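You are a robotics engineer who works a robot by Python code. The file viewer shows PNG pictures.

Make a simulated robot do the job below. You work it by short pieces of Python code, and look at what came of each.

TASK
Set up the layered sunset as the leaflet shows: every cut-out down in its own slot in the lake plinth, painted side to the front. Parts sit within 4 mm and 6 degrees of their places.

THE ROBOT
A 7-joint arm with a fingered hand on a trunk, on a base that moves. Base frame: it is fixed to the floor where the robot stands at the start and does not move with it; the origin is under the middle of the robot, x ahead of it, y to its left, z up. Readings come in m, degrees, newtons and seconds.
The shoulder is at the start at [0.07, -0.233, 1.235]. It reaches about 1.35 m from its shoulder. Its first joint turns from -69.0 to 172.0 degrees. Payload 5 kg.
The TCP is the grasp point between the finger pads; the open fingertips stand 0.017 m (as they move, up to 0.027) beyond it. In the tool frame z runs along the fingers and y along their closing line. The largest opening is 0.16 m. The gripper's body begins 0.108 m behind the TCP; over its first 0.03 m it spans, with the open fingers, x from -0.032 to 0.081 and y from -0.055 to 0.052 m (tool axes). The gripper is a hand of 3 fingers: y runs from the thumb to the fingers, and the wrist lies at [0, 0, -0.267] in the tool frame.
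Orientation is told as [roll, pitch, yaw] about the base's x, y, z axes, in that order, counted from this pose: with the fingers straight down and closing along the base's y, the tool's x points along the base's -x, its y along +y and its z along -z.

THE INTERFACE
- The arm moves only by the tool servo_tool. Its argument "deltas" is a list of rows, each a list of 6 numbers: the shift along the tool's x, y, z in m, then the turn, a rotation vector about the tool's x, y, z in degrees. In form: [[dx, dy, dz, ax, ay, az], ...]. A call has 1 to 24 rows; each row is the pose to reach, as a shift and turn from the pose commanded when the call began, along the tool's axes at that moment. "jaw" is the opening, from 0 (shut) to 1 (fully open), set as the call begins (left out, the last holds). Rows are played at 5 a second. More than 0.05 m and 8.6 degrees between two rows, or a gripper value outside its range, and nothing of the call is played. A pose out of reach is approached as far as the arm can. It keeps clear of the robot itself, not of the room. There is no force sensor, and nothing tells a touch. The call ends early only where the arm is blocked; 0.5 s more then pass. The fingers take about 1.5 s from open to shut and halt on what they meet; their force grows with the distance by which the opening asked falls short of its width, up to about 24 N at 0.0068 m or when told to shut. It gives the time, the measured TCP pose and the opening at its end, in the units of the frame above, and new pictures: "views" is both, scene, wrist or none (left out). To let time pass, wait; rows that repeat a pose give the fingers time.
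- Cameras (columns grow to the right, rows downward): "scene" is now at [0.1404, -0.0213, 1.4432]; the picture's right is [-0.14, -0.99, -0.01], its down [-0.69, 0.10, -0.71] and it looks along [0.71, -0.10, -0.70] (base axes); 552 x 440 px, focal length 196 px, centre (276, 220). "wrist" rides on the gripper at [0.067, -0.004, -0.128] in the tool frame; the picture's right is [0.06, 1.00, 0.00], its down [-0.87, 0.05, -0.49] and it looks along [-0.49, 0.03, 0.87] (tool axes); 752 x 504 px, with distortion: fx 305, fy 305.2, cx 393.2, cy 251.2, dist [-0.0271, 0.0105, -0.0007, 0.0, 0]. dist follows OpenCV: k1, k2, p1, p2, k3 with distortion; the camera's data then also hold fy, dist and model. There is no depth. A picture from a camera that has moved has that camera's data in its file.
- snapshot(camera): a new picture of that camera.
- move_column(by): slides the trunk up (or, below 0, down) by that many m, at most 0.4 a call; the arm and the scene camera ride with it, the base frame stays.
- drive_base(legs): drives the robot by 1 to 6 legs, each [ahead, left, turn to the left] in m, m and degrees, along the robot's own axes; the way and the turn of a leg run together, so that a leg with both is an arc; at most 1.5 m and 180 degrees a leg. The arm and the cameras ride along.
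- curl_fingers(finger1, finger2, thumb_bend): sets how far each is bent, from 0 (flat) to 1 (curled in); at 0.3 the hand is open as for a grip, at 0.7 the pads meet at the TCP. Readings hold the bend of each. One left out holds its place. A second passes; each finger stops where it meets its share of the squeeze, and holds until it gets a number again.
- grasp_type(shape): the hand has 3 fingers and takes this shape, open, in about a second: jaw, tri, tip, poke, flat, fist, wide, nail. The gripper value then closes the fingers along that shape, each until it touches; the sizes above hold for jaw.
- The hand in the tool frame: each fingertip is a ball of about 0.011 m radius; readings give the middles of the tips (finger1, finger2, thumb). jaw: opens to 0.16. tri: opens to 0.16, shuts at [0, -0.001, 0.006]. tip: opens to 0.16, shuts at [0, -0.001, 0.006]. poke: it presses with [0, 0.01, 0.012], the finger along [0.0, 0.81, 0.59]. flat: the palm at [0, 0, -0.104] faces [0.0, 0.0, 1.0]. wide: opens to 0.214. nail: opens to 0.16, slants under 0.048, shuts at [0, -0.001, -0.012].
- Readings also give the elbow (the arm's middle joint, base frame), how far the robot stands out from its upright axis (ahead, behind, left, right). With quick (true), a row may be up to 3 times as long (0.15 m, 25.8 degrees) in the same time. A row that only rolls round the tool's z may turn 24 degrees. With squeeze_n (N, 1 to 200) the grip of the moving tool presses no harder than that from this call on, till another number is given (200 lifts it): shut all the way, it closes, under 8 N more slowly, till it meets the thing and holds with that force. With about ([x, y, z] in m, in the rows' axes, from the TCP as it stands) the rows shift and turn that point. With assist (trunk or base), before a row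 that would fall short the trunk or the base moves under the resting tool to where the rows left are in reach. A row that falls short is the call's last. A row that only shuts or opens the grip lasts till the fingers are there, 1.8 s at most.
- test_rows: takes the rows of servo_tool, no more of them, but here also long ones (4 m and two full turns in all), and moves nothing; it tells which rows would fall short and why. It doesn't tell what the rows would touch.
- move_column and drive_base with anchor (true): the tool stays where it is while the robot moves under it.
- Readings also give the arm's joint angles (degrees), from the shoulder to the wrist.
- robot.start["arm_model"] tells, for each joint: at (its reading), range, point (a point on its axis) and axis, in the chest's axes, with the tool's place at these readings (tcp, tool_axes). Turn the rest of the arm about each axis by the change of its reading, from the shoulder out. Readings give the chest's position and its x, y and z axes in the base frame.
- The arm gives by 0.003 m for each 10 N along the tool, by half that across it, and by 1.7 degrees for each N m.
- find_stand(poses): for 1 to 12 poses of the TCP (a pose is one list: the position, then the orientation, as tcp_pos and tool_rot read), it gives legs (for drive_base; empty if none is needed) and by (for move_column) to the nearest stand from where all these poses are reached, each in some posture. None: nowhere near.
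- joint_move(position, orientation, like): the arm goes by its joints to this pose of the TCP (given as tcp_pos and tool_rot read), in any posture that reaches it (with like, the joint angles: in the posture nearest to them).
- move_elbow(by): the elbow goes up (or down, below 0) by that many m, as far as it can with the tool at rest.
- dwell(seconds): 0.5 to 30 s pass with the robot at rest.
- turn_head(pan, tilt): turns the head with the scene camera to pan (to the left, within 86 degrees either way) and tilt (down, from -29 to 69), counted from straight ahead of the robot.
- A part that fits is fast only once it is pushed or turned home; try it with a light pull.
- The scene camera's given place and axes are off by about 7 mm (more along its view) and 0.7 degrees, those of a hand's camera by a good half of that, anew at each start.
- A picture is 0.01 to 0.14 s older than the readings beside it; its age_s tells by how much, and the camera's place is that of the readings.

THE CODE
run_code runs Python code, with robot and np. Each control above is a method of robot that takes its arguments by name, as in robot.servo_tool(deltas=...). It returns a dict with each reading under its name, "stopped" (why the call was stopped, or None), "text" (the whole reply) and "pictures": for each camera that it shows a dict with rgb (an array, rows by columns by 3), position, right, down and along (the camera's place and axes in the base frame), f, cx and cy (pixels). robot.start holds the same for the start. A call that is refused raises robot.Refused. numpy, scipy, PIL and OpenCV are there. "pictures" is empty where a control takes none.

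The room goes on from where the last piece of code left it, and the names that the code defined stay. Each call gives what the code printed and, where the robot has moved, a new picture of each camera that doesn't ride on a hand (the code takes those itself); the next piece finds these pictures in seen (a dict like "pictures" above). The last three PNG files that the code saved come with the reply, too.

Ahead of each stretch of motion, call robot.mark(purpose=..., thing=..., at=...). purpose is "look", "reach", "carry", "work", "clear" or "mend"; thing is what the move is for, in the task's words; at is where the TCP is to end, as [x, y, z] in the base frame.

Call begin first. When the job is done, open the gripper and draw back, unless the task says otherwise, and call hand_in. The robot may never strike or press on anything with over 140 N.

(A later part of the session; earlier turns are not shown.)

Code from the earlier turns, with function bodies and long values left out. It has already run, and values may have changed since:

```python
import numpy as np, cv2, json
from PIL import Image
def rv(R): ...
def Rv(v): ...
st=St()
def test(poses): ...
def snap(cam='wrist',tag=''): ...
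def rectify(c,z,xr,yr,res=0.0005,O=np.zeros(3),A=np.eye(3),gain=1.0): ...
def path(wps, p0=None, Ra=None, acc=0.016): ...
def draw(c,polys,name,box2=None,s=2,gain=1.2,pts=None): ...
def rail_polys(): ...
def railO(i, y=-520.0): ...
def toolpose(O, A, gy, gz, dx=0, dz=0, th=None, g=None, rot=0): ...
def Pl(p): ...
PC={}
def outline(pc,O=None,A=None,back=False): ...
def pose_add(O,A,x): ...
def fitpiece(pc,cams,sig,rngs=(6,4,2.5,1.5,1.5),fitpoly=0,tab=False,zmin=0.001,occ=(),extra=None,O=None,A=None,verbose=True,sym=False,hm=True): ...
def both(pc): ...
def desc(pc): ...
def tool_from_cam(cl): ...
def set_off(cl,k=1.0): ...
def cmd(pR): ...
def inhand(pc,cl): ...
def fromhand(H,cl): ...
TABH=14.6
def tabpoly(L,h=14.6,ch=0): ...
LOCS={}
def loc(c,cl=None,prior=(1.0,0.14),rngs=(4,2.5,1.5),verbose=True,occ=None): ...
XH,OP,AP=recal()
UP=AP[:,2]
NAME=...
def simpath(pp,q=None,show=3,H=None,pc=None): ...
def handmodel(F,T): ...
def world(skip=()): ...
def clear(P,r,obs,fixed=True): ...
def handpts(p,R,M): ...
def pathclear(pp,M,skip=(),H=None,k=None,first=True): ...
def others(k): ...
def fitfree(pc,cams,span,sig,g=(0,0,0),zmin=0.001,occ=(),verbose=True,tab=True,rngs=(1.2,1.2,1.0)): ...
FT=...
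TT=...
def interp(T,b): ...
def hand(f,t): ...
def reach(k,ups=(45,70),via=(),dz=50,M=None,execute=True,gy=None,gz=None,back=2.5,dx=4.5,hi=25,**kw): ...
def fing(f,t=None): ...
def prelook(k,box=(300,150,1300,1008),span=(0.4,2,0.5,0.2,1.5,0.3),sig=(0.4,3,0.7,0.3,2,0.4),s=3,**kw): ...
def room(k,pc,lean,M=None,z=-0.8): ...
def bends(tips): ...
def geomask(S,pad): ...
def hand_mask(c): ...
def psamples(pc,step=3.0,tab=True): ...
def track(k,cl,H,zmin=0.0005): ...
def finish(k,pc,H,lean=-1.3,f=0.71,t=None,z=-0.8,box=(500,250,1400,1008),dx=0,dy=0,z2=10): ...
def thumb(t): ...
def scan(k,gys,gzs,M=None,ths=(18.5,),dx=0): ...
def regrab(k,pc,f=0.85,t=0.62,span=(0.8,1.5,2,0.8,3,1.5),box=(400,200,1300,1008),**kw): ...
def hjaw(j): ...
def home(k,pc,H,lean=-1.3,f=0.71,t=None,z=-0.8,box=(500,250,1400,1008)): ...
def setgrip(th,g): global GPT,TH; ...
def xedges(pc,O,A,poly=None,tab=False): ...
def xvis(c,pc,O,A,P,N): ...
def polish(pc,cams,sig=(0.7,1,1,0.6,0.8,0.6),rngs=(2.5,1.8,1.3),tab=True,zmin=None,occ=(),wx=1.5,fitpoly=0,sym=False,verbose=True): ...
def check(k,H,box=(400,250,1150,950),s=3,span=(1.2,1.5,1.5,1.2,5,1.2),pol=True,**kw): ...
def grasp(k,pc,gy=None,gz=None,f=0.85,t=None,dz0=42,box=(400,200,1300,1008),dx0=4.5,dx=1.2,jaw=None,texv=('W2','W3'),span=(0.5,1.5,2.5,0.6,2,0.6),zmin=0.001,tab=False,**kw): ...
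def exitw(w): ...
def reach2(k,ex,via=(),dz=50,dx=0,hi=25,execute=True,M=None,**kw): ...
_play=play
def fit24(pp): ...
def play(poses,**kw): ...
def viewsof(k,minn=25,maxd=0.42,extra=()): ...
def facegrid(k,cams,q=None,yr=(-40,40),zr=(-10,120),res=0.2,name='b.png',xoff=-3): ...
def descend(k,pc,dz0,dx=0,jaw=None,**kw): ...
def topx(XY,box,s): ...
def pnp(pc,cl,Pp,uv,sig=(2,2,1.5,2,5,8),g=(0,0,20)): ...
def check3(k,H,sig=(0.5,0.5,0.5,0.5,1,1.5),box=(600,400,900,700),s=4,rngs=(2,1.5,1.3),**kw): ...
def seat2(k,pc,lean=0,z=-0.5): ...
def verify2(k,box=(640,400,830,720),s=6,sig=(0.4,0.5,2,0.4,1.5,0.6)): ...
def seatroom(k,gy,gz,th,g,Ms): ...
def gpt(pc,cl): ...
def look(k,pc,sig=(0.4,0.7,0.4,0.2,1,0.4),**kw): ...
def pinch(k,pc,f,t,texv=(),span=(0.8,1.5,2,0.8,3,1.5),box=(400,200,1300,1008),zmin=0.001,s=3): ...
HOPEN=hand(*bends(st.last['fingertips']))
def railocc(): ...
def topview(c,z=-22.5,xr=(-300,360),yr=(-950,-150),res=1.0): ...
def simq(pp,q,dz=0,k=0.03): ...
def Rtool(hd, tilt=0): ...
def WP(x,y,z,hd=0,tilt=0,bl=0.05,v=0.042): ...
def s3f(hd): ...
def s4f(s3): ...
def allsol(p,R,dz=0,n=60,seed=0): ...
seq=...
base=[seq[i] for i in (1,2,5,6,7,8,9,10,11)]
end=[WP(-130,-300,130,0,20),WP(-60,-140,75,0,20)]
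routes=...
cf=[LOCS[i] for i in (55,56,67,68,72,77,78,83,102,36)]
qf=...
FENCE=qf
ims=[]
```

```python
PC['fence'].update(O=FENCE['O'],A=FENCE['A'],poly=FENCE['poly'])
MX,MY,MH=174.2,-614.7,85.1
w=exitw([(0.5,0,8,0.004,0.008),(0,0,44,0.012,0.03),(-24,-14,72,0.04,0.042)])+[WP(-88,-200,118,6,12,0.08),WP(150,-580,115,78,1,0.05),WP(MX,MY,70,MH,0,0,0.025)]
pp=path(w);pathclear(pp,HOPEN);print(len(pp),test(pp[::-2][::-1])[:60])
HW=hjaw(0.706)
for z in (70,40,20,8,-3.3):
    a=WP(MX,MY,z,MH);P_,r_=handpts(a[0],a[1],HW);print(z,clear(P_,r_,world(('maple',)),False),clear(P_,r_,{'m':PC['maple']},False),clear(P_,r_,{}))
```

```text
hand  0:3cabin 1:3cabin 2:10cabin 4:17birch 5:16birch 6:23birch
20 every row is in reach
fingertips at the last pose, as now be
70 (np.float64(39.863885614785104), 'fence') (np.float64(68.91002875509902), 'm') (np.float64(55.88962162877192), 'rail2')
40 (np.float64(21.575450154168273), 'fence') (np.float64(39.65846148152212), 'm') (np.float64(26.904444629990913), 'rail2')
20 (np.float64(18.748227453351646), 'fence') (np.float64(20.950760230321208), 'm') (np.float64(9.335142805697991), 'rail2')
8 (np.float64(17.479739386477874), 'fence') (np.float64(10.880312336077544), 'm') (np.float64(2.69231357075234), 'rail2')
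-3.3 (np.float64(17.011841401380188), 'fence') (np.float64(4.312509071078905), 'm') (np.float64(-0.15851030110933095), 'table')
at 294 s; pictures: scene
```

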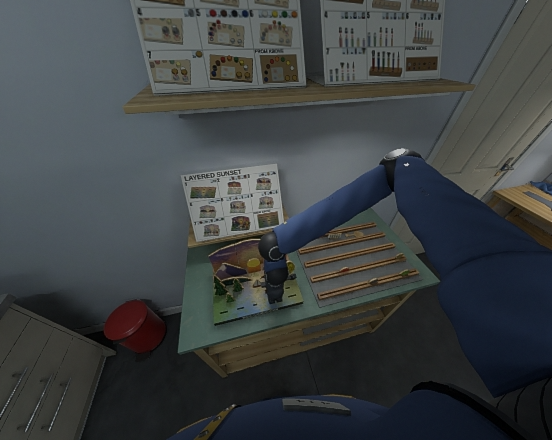

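```python
k='maple'
robot.mark(purpose='reach',thing=NAME[k],at=[float(x) for x in WP(MX,MY,-4,MH)[0]])
play(pp)
c=snap();cl=loc(c,occ=others(k));st.cl=cl;set_off(cl,0.7)
a=cmd(WP(MX,MY,20,MH)[:2]);play(path([a+(0,0.011)]),jaw=0.706,squeeze_n=8)
c=snap();cl=loc(c,occ=others(k));st.cl=cl
pc=polish(dict(PC[k],k=k),[cl],(0.3,0.7,0.7,0.7,0.05,0.05),tab=True,occ=railocc())
p_,R_=tool_from_cam(cl);print('tcp',np.round(Pl(p_),1),'rot err',np.round(rv(AP.T@R_@Rtool(MH).T@AP),2));tips=np.array(st.last['fingertips']);print(tips,np.round([Pl(p_+R_@t) for t in tips],1))
draw(cl,rail_polys()+both(pc),'a.png',(200,200,1300,1008),s=3)
```

```text
t 298.2 p [ 0.8531 -0.3874  0.947 ] err mm [ 0.2  2.  -1.9] deg [ 0.12  0.2  -0.1 ] w 0.0249
loc n 6 499 med 0.12 x [-0.26  0.26 -0.1  -0.03  0.07  0.23]
offset mm [ 0.5 -1.   1.7] deg [-0.04 -0.12  0.23]
t 299.7 p [ 0.8528 -0.3887  0.8985] err mm [-0.6  1.7 -2. ] deg [ 0.17  0.02 -0.04] w 0.1103
loc n 0 372 med 0.127 x [-0.18  0.71  1.34  0.    0.02  0.22]
polish n [(114, 9)] med 0.13 x [-0.02 -0.1   0.59  0.    0.01 -0.  ] O [ 176.7 -579.1  -17. ] rot [ 63.67 -72.71  63.67]
tcp [ 173.1 -614.3   19.6] rot err [ 0.03 -0.18  0.15]
[[ 0.0148  0.0673  0.0056]
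 [-0.0148  0.0676  0.0062]
 [-0.0007 -0.0689  0.0054]] [[ 182.3 -682.5   14. ]
 [ 152.8 -680.4   13.3]
 [ 178.1 -545.5   14.2]]
at 300 s; pictures: scene, a.png
```

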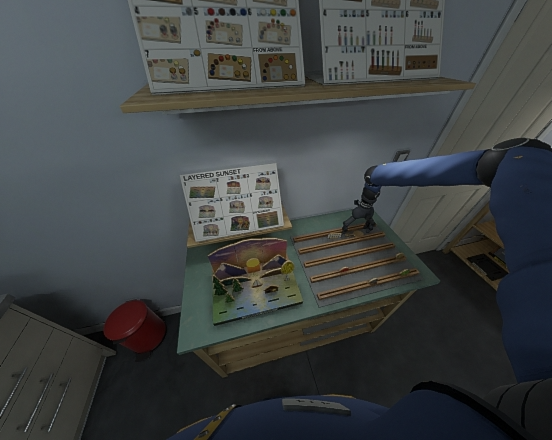

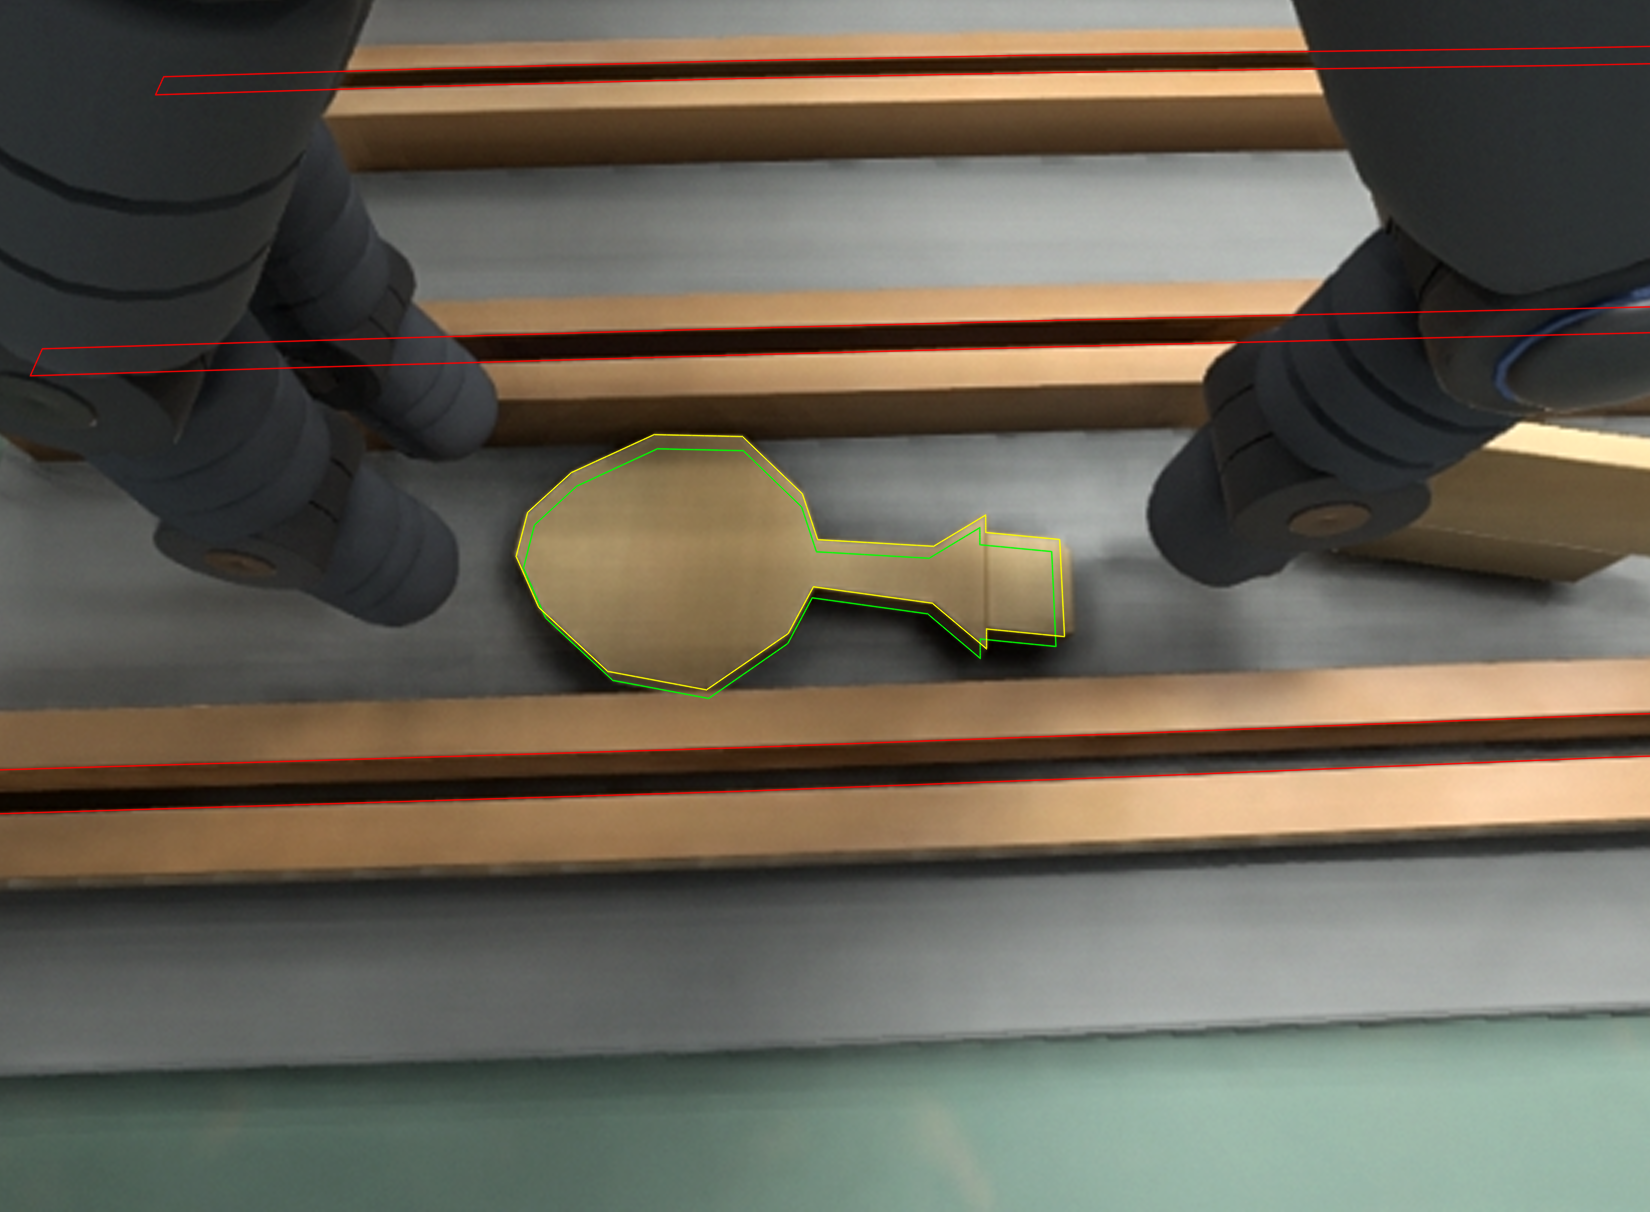

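```python
PC[k].update(O=pc['O'],A=pc['A'])
def where():
    c=snap();cl=loc(c,occ=others(k));st.cl=cl;p_,R_=tool_from_cam(cl);tips=np.array(st.last['fingertips'])
    print('tcp',np.round(Pl(p_),1),'tips tool',np.round(tips*1000,1).tolist(),'plinth',np.round([Pl(p_+R_@t) for t in tips],1).tolist(),st.last['bend']);return cl
set_off(cl,0.9)
a=cmd(WP(MX+0.2,MY-0.5,10,MH)[:2]);b=cmd(WP(MX+0.2,MY-0.5,-4.5,MH)[:2]);play(path([a+(0.003,0.007),b+(0,0.004)]))
cl=where();pc=polish(dict(PC[k],k=k),[cl],(0.3,0.7,0.7,0.7,0.05,0.05),tab=True,occ=railocc())
draw(cl,rail_polys()+both(pc),'a.png',(200,300,1300,850),s=3)
```

```text
offset mm [ 1.4 -1.2  1.9] deg [-0.08  0.05  0.08]
t 301.2 p [ 0.8546 -0.3885  0.8754] err mm [ 0.   2.6 -0.9] deg [-0.1   0.14  0.12] w 0.1103
loc n 0 241 med 0.15 x [ 0.05  1.23  1.21 -0.14 -0.07  0.18]
tcp [ 175.1 -612.5   -3.8] tips tool [[15.4, 67.6, 6.0], [-14.8, 67.6, 6.2], [-0.7, -68.9, 5.4]] plinth [[184.7, -681.2, -9.6], [154.6, -678.7, -9.7], [180.1, -543.8, -9.5]] [0.41, 0.42, 0.43]
polish n [(114, 14)] med 0.17 x [-0.03  0.18 -1.27  0.01  0.01 -0.  ] O [ 176.7 -577.8  -17. ] rot [ 63.66 -72.69  63.68]
at 301 s; pictures: scene, a.png
```

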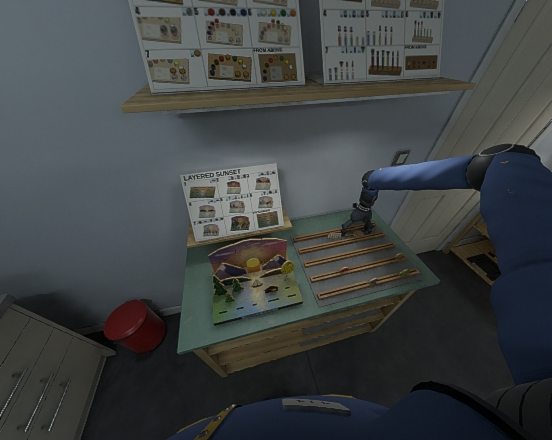

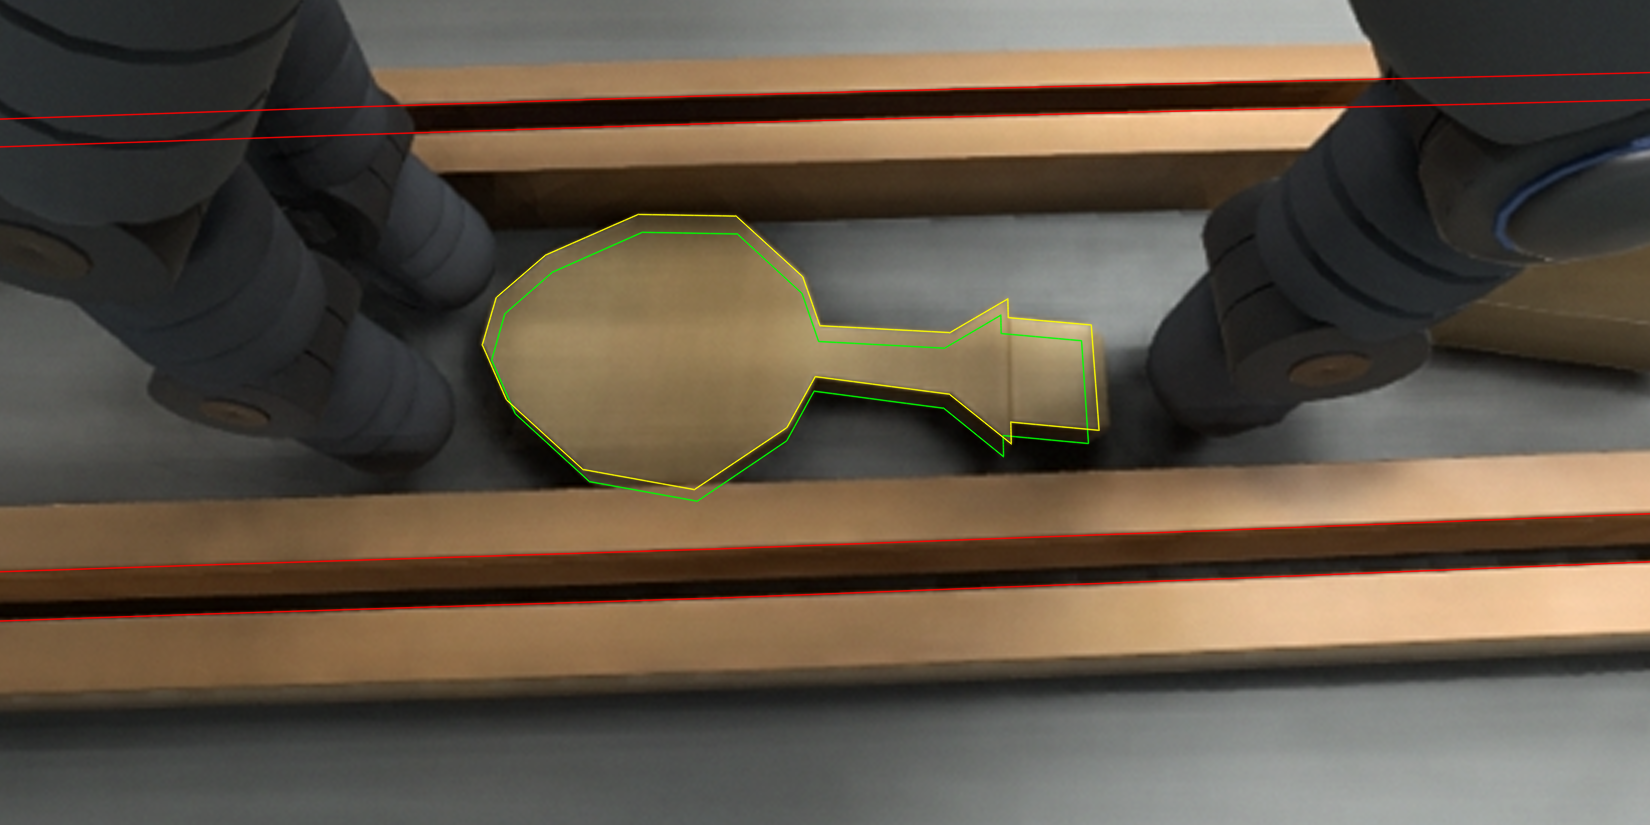

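```python
play([(st.p-UP*0.0007,st.R)]*5,jaw=0.55,squeeze_n=8)
cl=where();pc=fitpiece(dict(pc,k=k),[cl],(0.7,3,3,3,1,1),rngs=(6,4,2.5,1.5),tab=True,zmin=None,occ=railocc());print(desc(pc))
draw(cl,rail_polys()+both(pc),'a.png',(300,350,1200,750),s=4)
```

```text
t 302.9 p [ 0.8549 -0.3885  0.8757] err mm [0.3 2.6 0.1] deg [-0.2   0.04  0.12] w 0.0924
loc n 0 257 med 0.136 x [-0.91  1.27  1.18 -0.14 -0.    0.22]
tcp [ 174.6 -613.5   -3.5] tips tool [[14.6, 57.1, 6.1], [-15.0, 56.6, 5.6], [0.2, -57.4, 4.9]] plinth [[184.2, -671.6, -9.4], [154.8, -668.6, -8.8], [179.6, -556.3, -8.7]] [0.47, 0.47, 0.47]
fit n [99] med 0.15 inl 0.99 x [-0.33 -0.42  0.37  1.71  0.34 -0.03] sd [0.46 0.23 0.09 0.22 0.41 0.45]
O [ 177.  -578.2  -17.4] rot [ 64.72 -71.66  65.07]
at 303 s; pictures: scene, a.png
```

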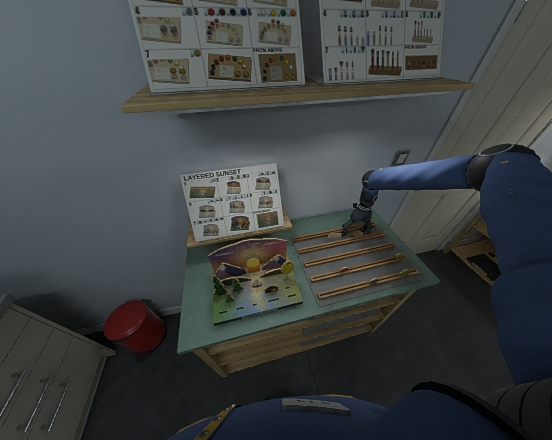

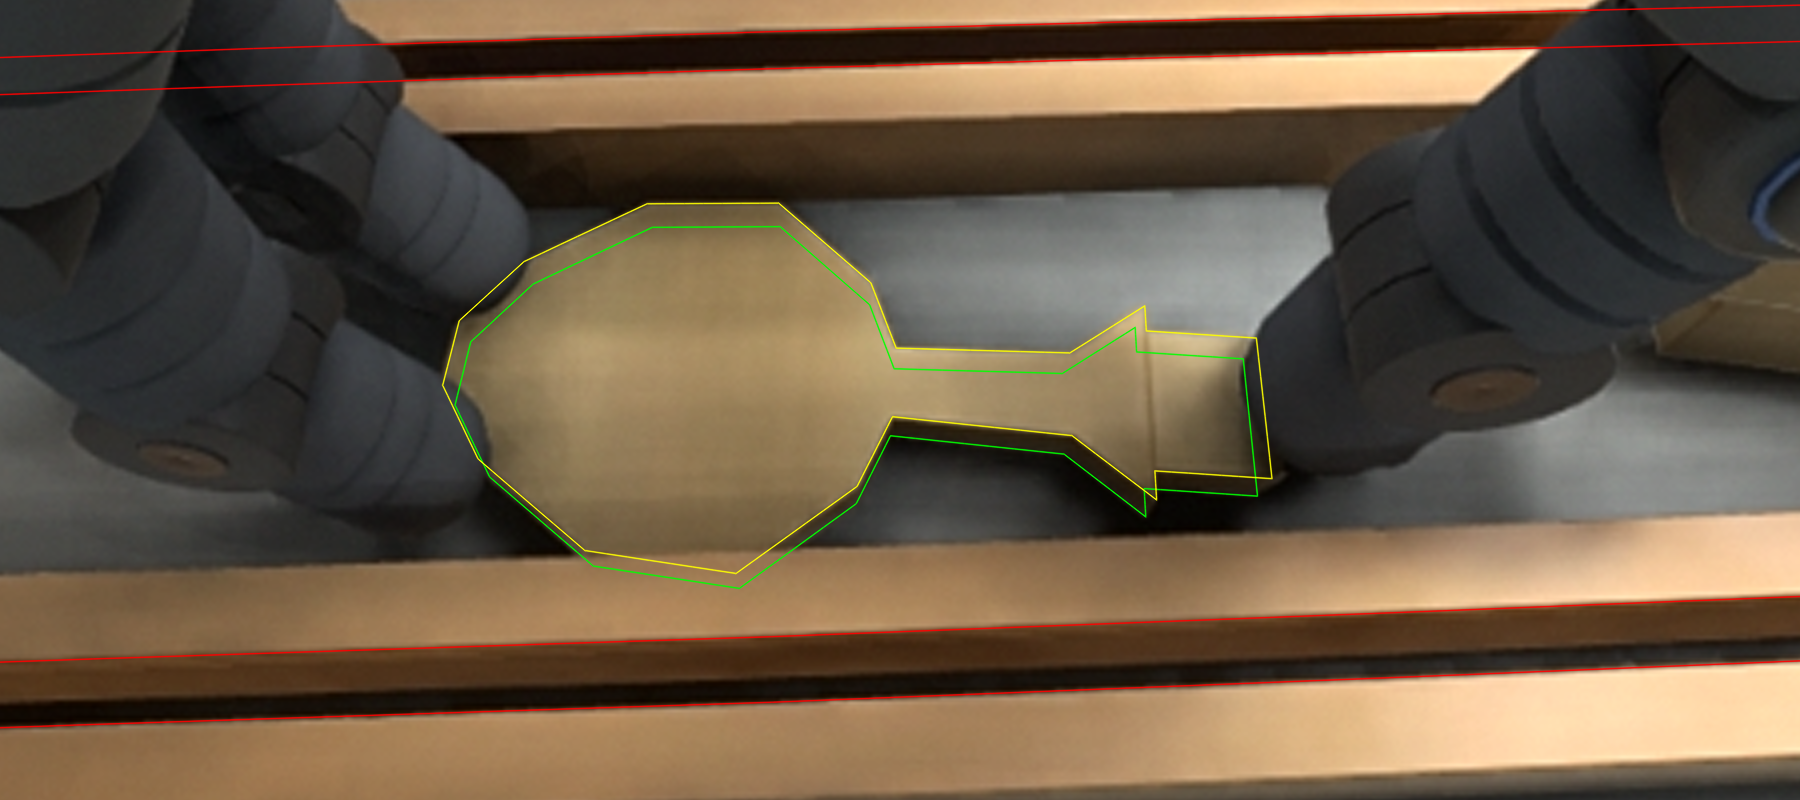

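```python
H=inhand(pc,cl)
robot.mark(purpose='carry',thing=NAME[k],at=[float(x) for x in WP(-170,-829,-7,0)[0]])
play(path([(st.p+UP*0.008,st.R,0,0.003)]))
cl=where();q=dict(pc,**dict(zip('OA',fromhand(H,cl))))
q1=fitpiece(q,[cl],(6,2,2,2,6,4),rngs=(5,4,2.5,1.5),tab=True,zmin=None,occ=railocc());print('held guess',desc(q),'fit',desc(q1),'ends z',[(q1['O']+q1['A']@[0,0,z/1000])[2]*1000 for z in (-17,91)])
draw(cl,[(outline(pc,back=True),(255,0,255))]+both(q1),'a.png',(300,350,1200,750),s=4)
```

```text
t 304.0 p [ 0.8538 -0.3887  0.8817] err mm [-0.8  2.4 -1.9] deg [0.2  0.25 0.22] w 0.0799
loc n 0 311 med 0.136 x [ 0.09  0.63  0.62 -0.1  -0.07  0.19]
tcp [ 174.2 -613.5    2.2] tips tool [[15.1, 52.2, 6.0], [-14.5, 50.3, 6.4], [0.8, -51.4, 5.2]] plinth [[184.8, -666.8, -3.9], [155.5, -662.4, -4.1], [179.2, -562.4, -2.9]] [0.49, 0.5, 0.5]
fit n [50] med 0.26 inl 0.66 x [-0.1  -0.69 -1.36  0.66 -3.61  4.8 ] sd [1.22 0.54 0.16 0.41 0.8  1.34]
held guess O [ 176.6 -578.2  -11.4] rot [ 64.96 -71.85  64.98] fit O [ 177.4 -576.9  -11.5] rot [ 65.44 -77.69  67.43] ends z [np.float64(-10.478758349053201), np.float64(-17.088070492631942)]
at 304 s; pictures: scene, a.png
```

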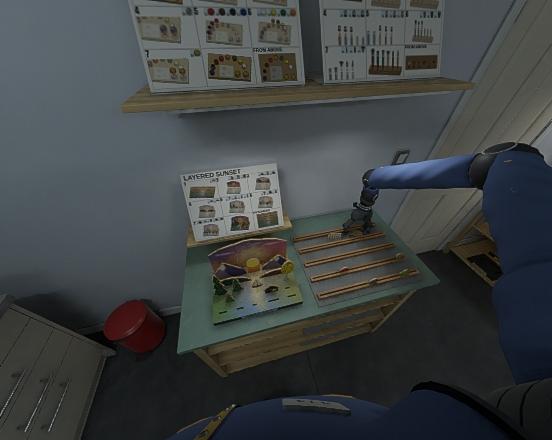

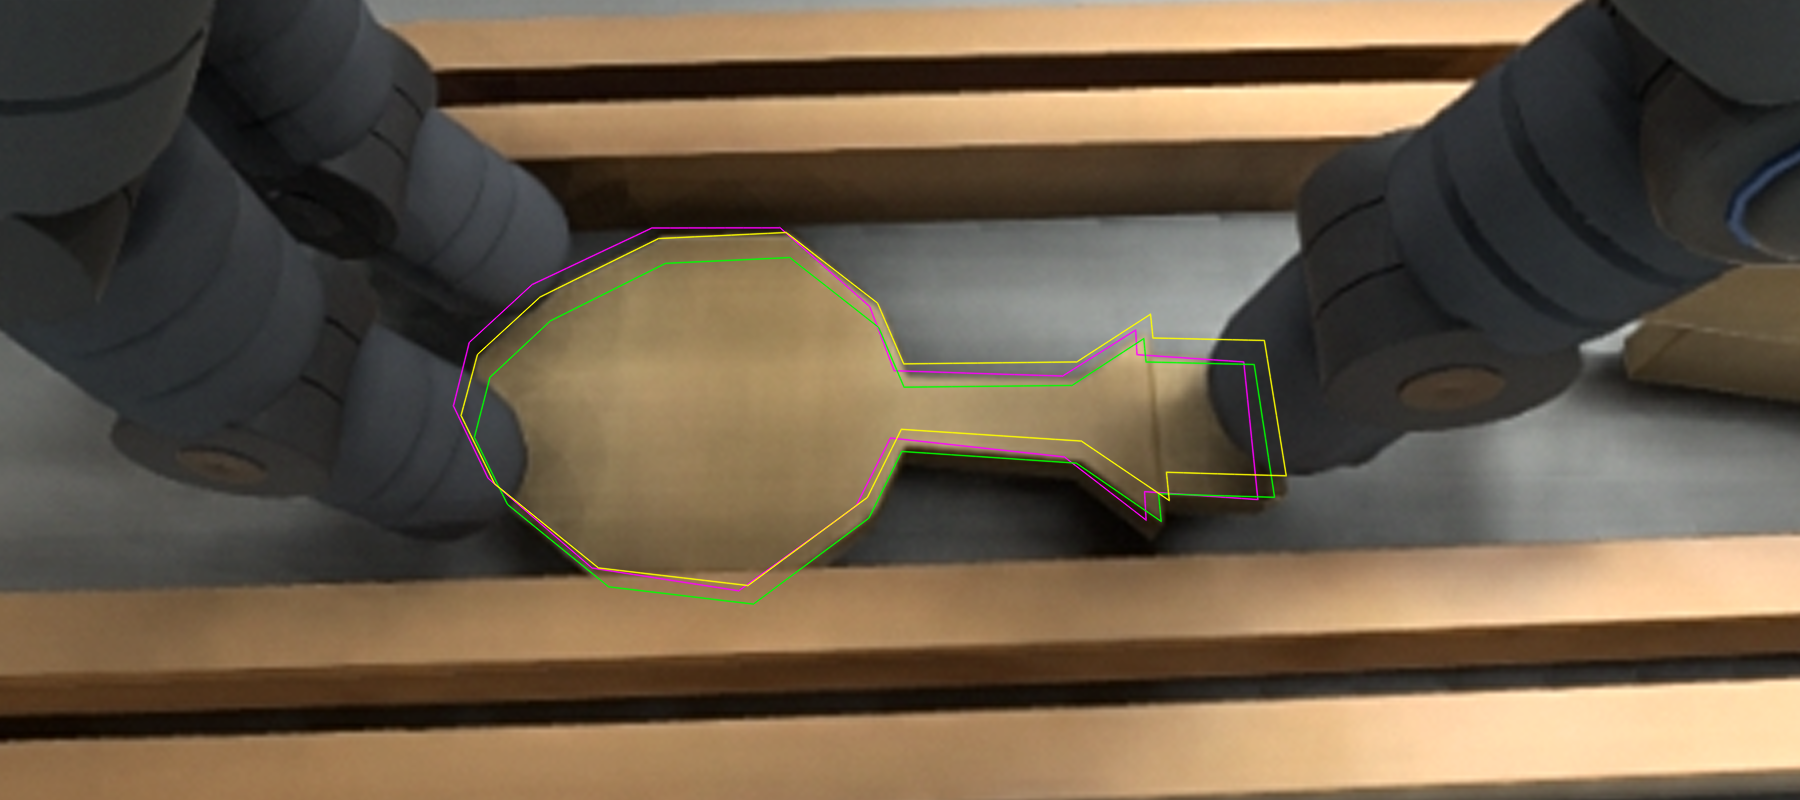

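```python
import inspect
print(k)
c=snap(); cl=loc(c,occ=others('maple'))
print(desc(PC['maple']))
draw(cl,[],'a.png',s=2)
sc=robot.snapshot(camera='scene')['pictures']['scene']
Image.fromarray(sc['rgb']).resize((1656,1320),Image.BICUBIC).save('b.png')
print(st.last['text'])
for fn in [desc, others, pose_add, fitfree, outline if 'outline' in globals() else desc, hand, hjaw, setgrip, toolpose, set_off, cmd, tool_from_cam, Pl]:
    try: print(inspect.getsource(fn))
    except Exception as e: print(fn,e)
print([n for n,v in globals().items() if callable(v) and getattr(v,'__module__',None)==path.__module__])
```

```text
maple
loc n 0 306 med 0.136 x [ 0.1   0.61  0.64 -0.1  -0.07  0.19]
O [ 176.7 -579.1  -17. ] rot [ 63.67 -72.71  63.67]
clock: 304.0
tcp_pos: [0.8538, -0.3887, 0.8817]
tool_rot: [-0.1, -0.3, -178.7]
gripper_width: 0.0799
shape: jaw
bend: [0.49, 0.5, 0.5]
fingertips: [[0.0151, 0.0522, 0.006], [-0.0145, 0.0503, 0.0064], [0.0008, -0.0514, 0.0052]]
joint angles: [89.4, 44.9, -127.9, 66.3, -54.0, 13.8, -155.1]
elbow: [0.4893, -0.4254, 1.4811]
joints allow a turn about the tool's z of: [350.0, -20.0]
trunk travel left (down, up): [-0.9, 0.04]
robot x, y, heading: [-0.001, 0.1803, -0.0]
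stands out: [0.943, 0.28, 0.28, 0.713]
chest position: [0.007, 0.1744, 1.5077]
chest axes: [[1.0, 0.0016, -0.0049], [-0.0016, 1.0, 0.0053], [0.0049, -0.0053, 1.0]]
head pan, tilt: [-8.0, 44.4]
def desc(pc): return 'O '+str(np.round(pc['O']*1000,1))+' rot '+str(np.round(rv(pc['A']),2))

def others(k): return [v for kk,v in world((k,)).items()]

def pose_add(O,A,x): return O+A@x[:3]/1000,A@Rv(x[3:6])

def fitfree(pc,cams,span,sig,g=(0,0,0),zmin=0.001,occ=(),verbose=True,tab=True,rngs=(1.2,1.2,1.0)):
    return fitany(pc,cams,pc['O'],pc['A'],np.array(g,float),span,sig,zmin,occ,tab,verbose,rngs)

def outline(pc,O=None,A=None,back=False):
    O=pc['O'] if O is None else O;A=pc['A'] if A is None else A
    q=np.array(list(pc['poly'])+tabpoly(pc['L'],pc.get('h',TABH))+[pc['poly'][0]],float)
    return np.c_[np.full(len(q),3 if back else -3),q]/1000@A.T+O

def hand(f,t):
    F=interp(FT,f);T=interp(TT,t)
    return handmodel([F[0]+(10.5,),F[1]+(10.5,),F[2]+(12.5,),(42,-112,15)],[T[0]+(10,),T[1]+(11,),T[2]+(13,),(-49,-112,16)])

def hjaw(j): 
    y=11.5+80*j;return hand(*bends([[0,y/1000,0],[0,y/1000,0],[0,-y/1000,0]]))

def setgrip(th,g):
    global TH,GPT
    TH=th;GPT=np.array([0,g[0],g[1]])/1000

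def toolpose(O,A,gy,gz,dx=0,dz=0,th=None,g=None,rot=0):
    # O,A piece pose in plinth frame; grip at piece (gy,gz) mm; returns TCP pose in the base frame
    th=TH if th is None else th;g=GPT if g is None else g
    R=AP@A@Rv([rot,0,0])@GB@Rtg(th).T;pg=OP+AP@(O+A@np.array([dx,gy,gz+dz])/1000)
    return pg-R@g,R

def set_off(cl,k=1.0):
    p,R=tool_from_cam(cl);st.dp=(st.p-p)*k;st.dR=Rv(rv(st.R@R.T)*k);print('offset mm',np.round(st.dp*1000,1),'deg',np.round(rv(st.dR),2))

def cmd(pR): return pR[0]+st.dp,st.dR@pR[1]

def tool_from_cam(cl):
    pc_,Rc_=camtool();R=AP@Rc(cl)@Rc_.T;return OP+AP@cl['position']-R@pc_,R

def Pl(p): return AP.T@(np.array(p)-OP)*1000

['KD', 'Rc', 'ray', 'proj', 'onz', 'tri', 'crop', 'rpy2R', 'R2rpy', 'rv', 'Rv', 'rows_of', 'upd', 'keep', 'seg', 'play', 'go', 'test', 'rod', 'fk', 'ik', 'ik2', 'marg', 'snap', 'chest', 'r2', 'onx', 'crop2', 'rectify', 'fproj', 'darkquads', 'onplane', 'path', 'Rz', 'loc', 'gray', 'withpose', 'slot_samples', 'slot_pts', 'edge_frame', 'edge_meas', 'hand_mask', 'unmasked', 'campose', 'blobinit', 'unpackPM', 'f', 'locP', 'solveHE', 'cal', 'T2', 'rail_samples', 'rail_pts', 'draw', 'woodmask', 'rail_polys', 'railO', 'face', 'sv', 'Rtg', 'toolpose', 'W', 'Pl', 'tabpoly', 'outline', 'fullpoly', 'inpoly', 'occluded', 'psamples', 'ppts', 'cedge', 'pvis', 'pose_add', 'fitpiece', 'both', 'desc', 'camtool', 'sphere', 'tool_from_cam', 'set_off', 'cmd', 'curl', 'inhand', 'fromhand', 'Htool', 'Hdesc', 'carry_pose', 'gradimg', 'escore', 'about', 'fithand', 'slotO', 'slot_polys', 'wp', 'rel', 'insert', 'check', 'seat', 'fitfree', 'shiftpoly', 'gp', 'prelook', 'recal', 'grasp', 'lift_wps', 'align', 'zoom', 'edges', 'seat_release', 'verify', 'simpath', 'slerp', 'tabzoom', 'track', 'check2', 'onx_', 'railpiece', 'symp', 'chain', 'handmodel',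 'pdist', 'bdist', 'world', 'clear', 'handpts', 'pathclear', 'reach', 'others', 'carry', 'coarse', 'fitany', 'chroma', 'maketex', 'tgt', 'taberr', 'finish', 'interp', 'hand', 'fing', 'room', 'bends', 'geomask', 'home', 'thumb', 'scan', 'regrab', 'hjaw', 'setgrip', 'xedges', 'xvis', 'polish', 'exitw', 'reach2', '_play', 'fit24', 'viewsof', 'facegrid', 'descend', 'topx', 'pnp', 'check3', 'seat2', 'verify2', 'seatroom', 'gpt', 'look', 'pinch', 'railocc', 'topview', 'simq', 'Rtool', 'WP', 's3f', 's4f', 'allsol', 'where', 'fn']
at 304 s; pictures: a.png, b.png
```

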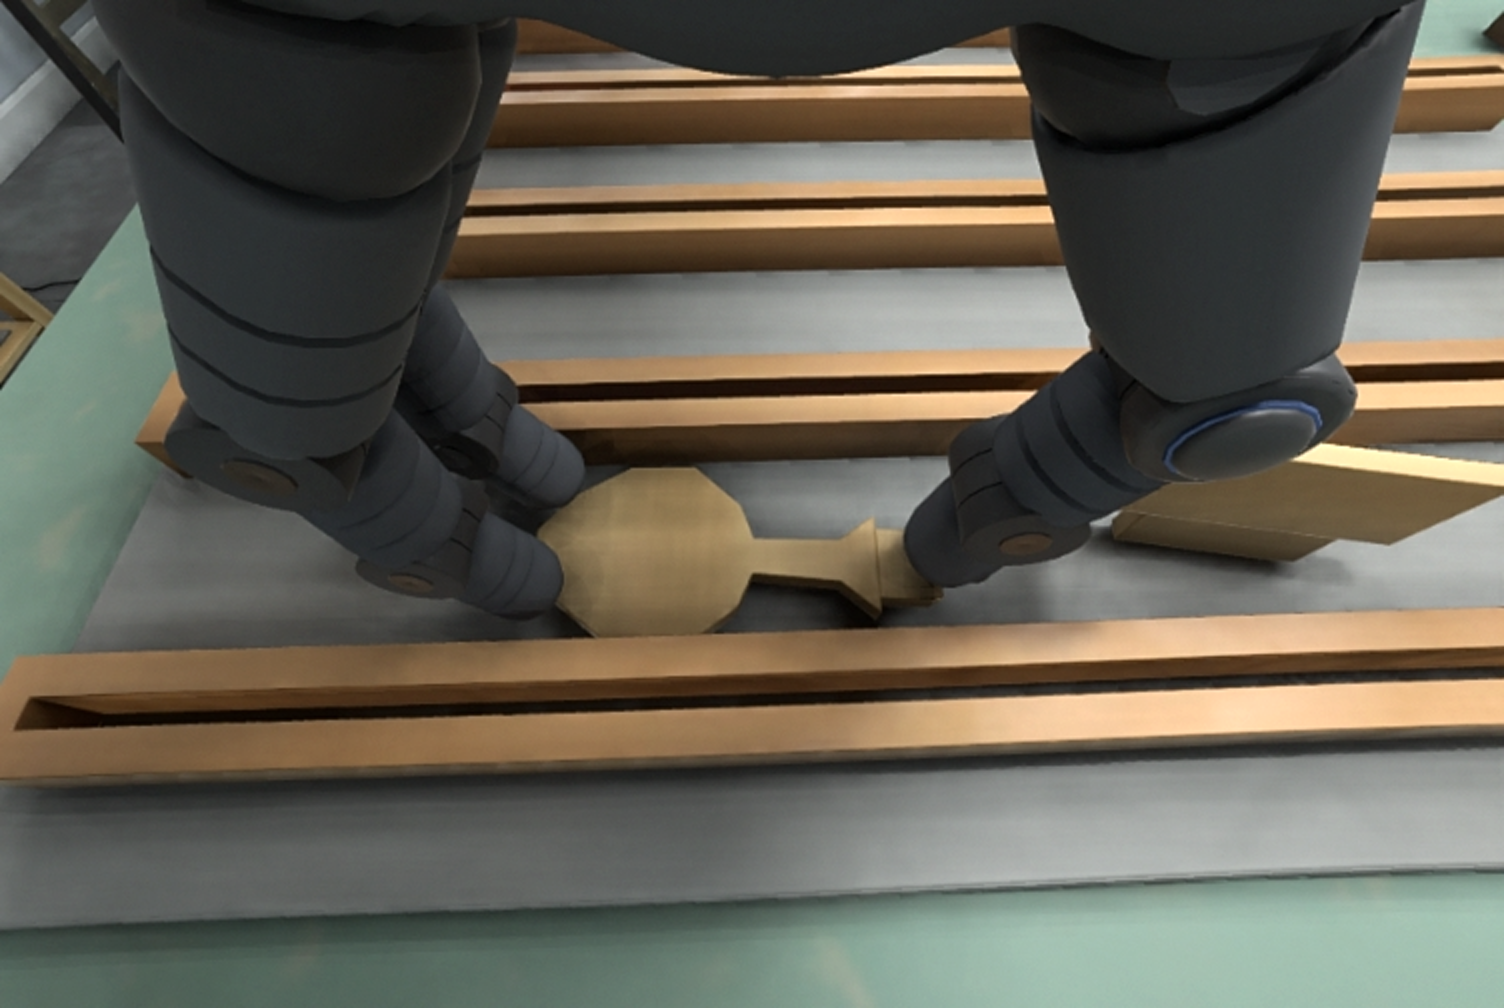

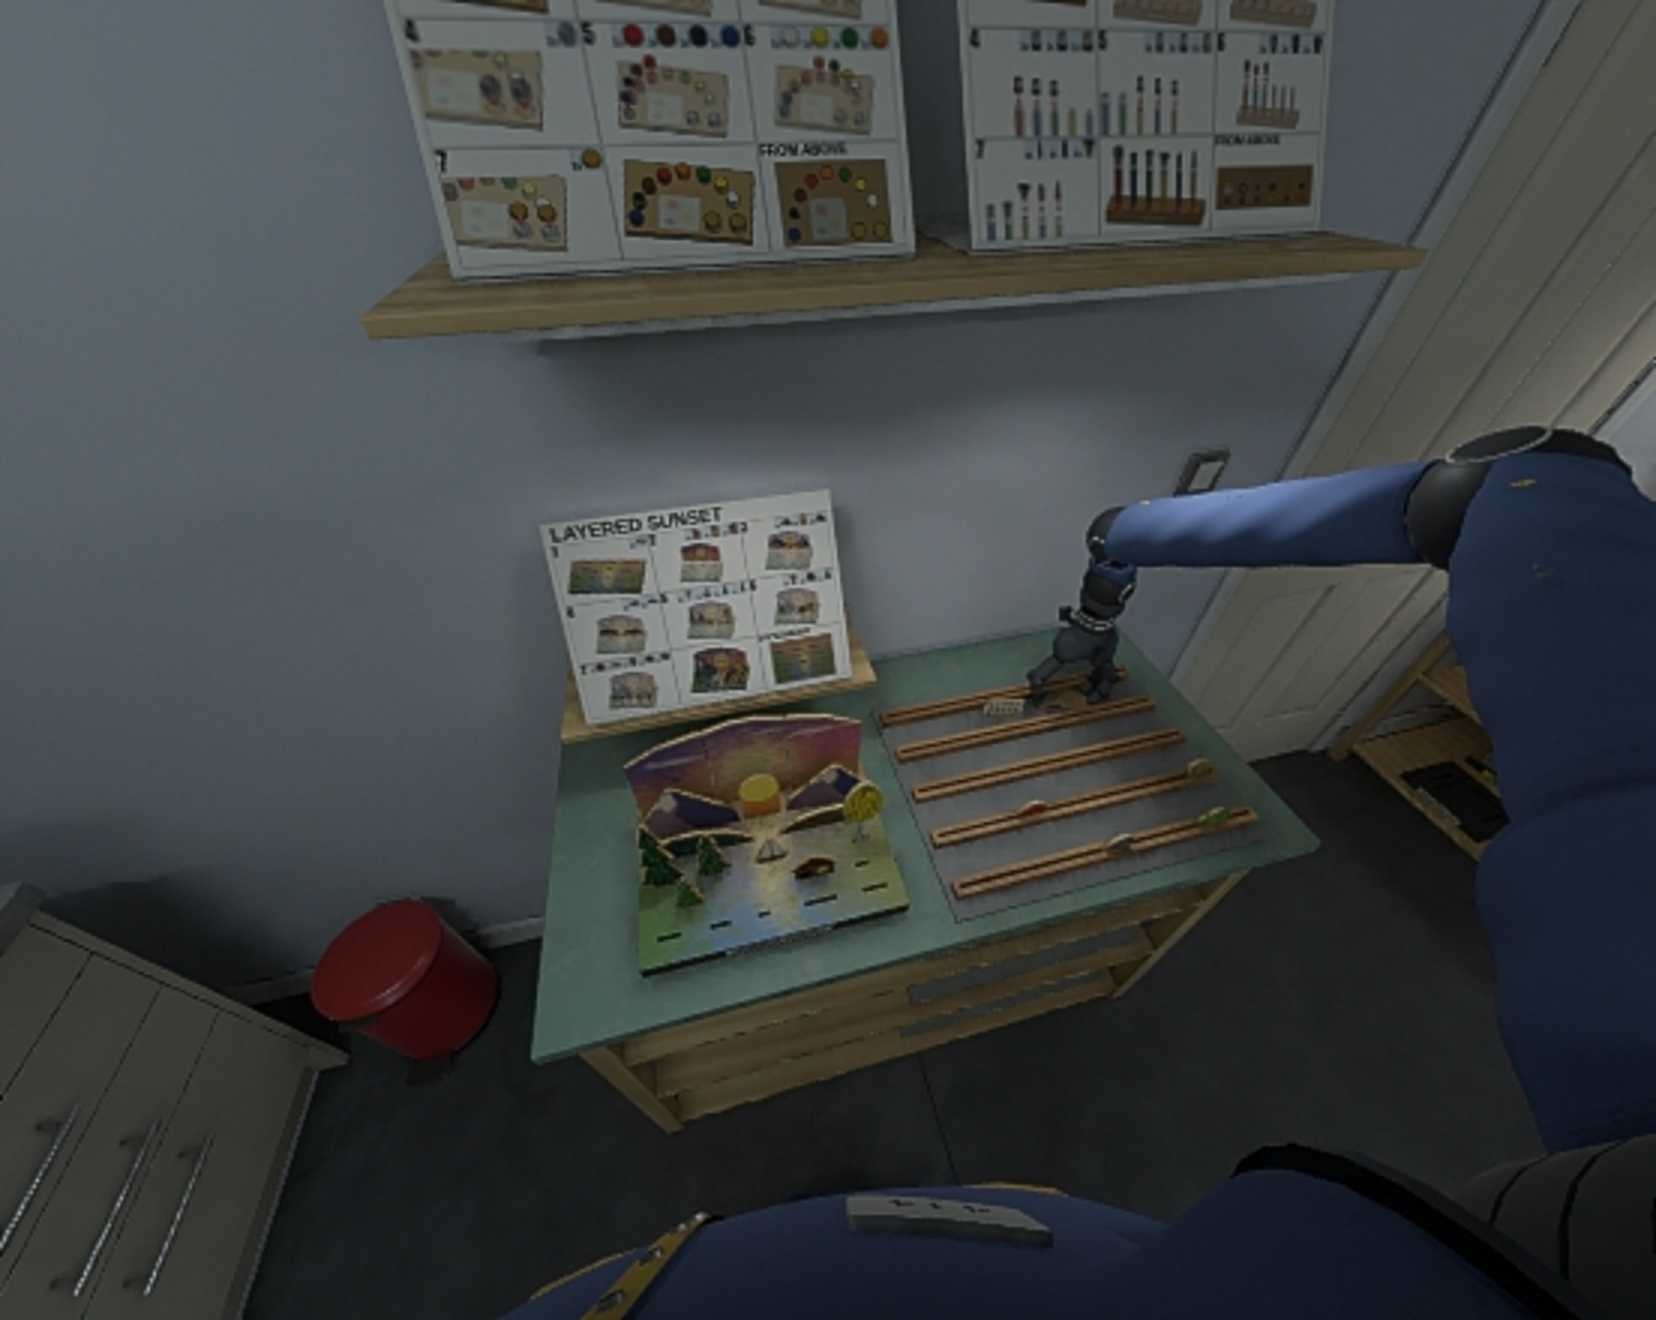

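```python
m0=PC['maple']
def flatpose(x,y,z,hd):
    # face-down maple, crown pointing along the fingers' direction for heading hd
    return np.array([x,y,z])/1000, Rv([0,0,hd])@Rv([0,-90,0])
print(np.round(m0['A'],3))
O_,A_=flatpose(177,-578.2,-17,84)
print(np.round(A_,3))
m1=polish(dict(m0,O=O_,A=A_),[cl],sig=(0.5,2,2,2,0.3,0.3),occ=railocc(),rngs=(4,2.5,1.5))
print(np.round(m1['A'],3), 'hd',np.degrees(np.arctan2(-m1['A'][1,2],-m1['A'][0,2])))
draw(cl,[outline(m1,back=True),(outline(m1),(0,255,0))],'a.png',box2=(420,400,1100,720),s=5)
p_,R_=tool_from_cam(cl);print(np.round(Pl(p_),1),np.round(Pl(st.p),1),np.round(rv((Rtool(85.1)).T@R_),2))
tips=np.array(st.last['fingertips'])
print([np.round(m1['A'].T@(Pl(p_+R_@t)-m1['O']*1000),1).tolist() for t in tips])
print(FT);print(TT)
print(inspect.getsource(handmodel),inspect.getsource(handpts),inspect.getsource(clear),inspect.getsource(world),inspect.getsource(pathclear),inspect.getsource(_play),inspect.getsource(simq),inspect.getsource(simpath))
print(m0['poly'],m0['L'],tabpoly(m0['L'],m0.get('h',TABH)))
```

```text
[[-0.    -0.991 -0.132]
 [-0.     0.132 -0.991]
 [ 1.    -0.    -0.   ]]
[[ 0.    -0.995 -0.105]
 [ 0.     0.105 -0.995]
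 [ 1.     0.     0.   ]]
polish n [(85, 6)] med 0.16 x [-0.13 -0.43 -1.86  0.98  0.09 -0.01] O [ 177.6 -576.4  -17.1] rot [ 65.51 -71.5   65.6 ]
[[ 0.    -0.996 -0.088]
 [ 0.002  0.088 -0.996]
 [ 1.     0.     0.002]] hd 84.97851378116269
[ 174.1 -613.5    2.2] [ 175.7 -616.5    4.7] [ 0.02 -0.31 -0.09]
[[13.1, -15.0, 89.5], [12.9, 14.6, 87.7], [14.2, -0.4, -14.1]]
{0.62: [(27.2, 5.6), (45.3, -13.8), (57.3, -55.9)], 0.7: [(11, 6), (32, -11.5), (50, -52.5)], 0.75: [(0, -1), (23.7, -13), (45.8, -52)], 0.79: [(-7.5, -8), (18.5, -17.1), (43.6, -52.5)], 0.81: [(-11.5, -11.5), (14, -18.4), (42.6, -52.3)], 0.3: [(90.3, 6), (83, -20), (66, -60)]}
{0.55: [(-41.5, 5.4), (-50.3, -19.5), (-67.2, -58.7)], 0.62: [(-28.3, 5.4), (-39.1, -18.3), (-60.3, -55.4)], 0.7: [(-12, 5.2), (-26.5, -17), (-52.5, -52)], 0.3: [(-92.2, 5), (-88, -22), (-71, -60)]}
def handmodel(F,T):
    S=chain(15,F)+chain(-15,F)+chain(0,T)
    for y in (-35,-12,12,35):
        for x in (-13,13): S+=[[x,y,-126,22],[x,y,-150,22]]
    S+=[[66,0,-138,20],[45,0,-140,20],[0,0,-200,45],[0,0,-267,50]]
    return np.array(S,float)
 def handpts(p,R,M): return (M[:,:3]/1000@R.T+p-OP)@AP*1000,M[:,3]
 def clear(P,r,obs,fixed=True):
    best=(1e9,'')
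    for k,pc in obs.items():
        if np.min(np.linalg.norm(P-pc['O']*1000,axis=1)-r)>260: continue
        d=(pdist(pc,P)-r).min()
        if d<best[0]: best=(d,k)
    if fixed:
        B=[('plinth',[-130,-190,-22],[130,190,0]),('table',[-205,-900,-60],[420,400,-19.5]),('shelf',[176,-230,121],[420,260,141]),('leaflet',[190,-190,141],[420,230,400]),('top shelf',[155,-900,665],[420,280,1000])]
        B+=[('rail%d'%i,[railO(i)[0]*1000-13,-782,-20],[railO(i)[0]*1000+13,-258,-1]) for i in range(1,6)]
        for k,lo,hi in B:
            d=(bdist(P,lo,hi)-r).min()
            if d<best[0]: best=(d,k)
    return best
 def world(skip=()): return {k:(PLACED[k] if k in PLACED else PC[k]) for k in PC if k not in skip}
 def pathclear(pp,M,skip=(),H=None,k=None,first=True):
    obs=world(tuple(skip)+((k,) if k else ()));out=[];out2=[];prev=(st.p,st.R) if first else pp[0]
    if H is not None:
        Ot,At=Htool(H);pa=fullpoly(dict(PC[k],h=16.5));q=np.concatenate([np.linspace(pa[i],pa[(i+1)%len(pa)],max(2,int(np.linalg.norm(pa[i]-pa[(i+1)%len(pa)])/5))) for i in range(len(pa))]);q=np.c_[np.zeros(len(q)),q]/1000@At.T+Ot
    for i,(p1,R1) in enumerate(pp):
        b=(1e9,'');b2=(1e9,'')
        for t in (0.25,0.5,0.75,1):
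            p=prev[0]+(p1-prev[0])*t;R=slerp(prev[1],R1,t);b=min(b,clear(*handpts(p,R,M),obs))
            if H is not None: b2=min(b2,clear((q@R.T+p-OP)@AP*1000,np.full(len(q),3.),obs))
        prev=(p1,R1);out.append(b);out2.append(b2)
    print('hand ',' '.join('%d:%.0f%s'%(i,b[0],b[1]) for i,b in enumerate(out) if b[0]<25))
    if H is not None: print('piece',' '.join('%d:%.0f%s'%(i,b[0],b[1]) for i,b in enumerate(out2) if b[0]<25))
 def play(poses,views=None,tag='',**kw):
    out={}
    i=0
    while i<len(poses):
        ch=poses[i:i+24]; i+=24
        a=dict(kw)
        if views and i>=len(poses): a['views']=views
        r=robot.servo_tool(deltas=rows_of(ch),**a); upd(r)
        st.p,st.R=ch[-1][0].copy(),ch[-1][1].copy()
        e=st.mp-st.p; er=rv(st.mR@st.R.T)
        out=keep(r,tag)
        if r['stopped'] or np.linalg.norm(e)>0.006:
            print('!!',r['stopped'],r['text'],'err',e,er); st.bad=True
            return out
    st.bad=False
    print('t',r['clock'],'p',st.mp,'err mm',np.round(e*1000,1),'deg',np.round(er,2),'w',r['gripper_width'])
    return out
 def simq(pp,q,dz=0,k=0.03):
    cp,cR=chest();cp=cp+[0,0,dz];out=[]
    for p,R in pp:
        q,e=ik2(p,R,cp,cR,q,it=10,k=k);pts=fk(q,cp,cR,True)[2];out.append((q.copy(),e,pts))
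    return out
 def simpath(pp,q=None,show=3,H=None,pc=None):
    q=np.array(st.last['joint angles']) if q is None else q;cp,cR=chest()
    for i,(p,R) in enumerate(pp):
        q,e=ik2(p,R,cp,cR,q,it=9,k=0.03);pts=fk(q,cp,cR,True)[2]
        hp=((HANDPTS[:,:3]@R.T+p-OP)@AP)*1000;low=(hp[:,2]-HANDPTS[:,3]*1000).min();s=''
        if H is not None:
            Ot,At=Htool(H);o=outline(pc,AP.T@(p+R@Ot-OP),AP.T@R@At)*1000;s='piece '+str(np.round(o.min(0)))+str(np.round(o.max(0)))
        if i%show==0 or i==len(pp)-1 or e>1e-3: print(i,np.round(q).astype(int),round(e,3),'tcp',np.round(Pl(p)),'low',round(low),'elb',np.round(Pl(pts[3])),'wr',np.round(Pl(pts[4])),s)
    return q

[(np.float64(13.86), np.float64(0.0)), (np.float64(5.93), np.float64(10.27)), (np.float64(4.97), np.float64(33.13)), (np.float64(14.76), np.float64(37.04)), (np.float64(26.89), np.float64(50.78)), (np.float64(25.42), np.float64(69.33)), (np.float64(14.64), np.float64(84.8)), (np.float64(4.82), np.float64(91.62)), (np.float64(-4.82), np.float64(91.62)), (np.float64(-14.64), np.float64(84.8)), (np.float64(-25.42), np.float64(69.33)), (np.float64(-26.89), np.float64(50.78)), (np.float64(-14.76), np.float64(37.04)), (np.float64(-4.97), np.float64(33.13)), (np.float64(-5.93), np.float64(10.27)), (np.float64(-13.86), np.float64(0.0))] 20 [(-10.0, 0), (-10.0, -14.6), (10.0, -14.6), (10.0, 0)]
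at 304 s; pictures: a.png
```

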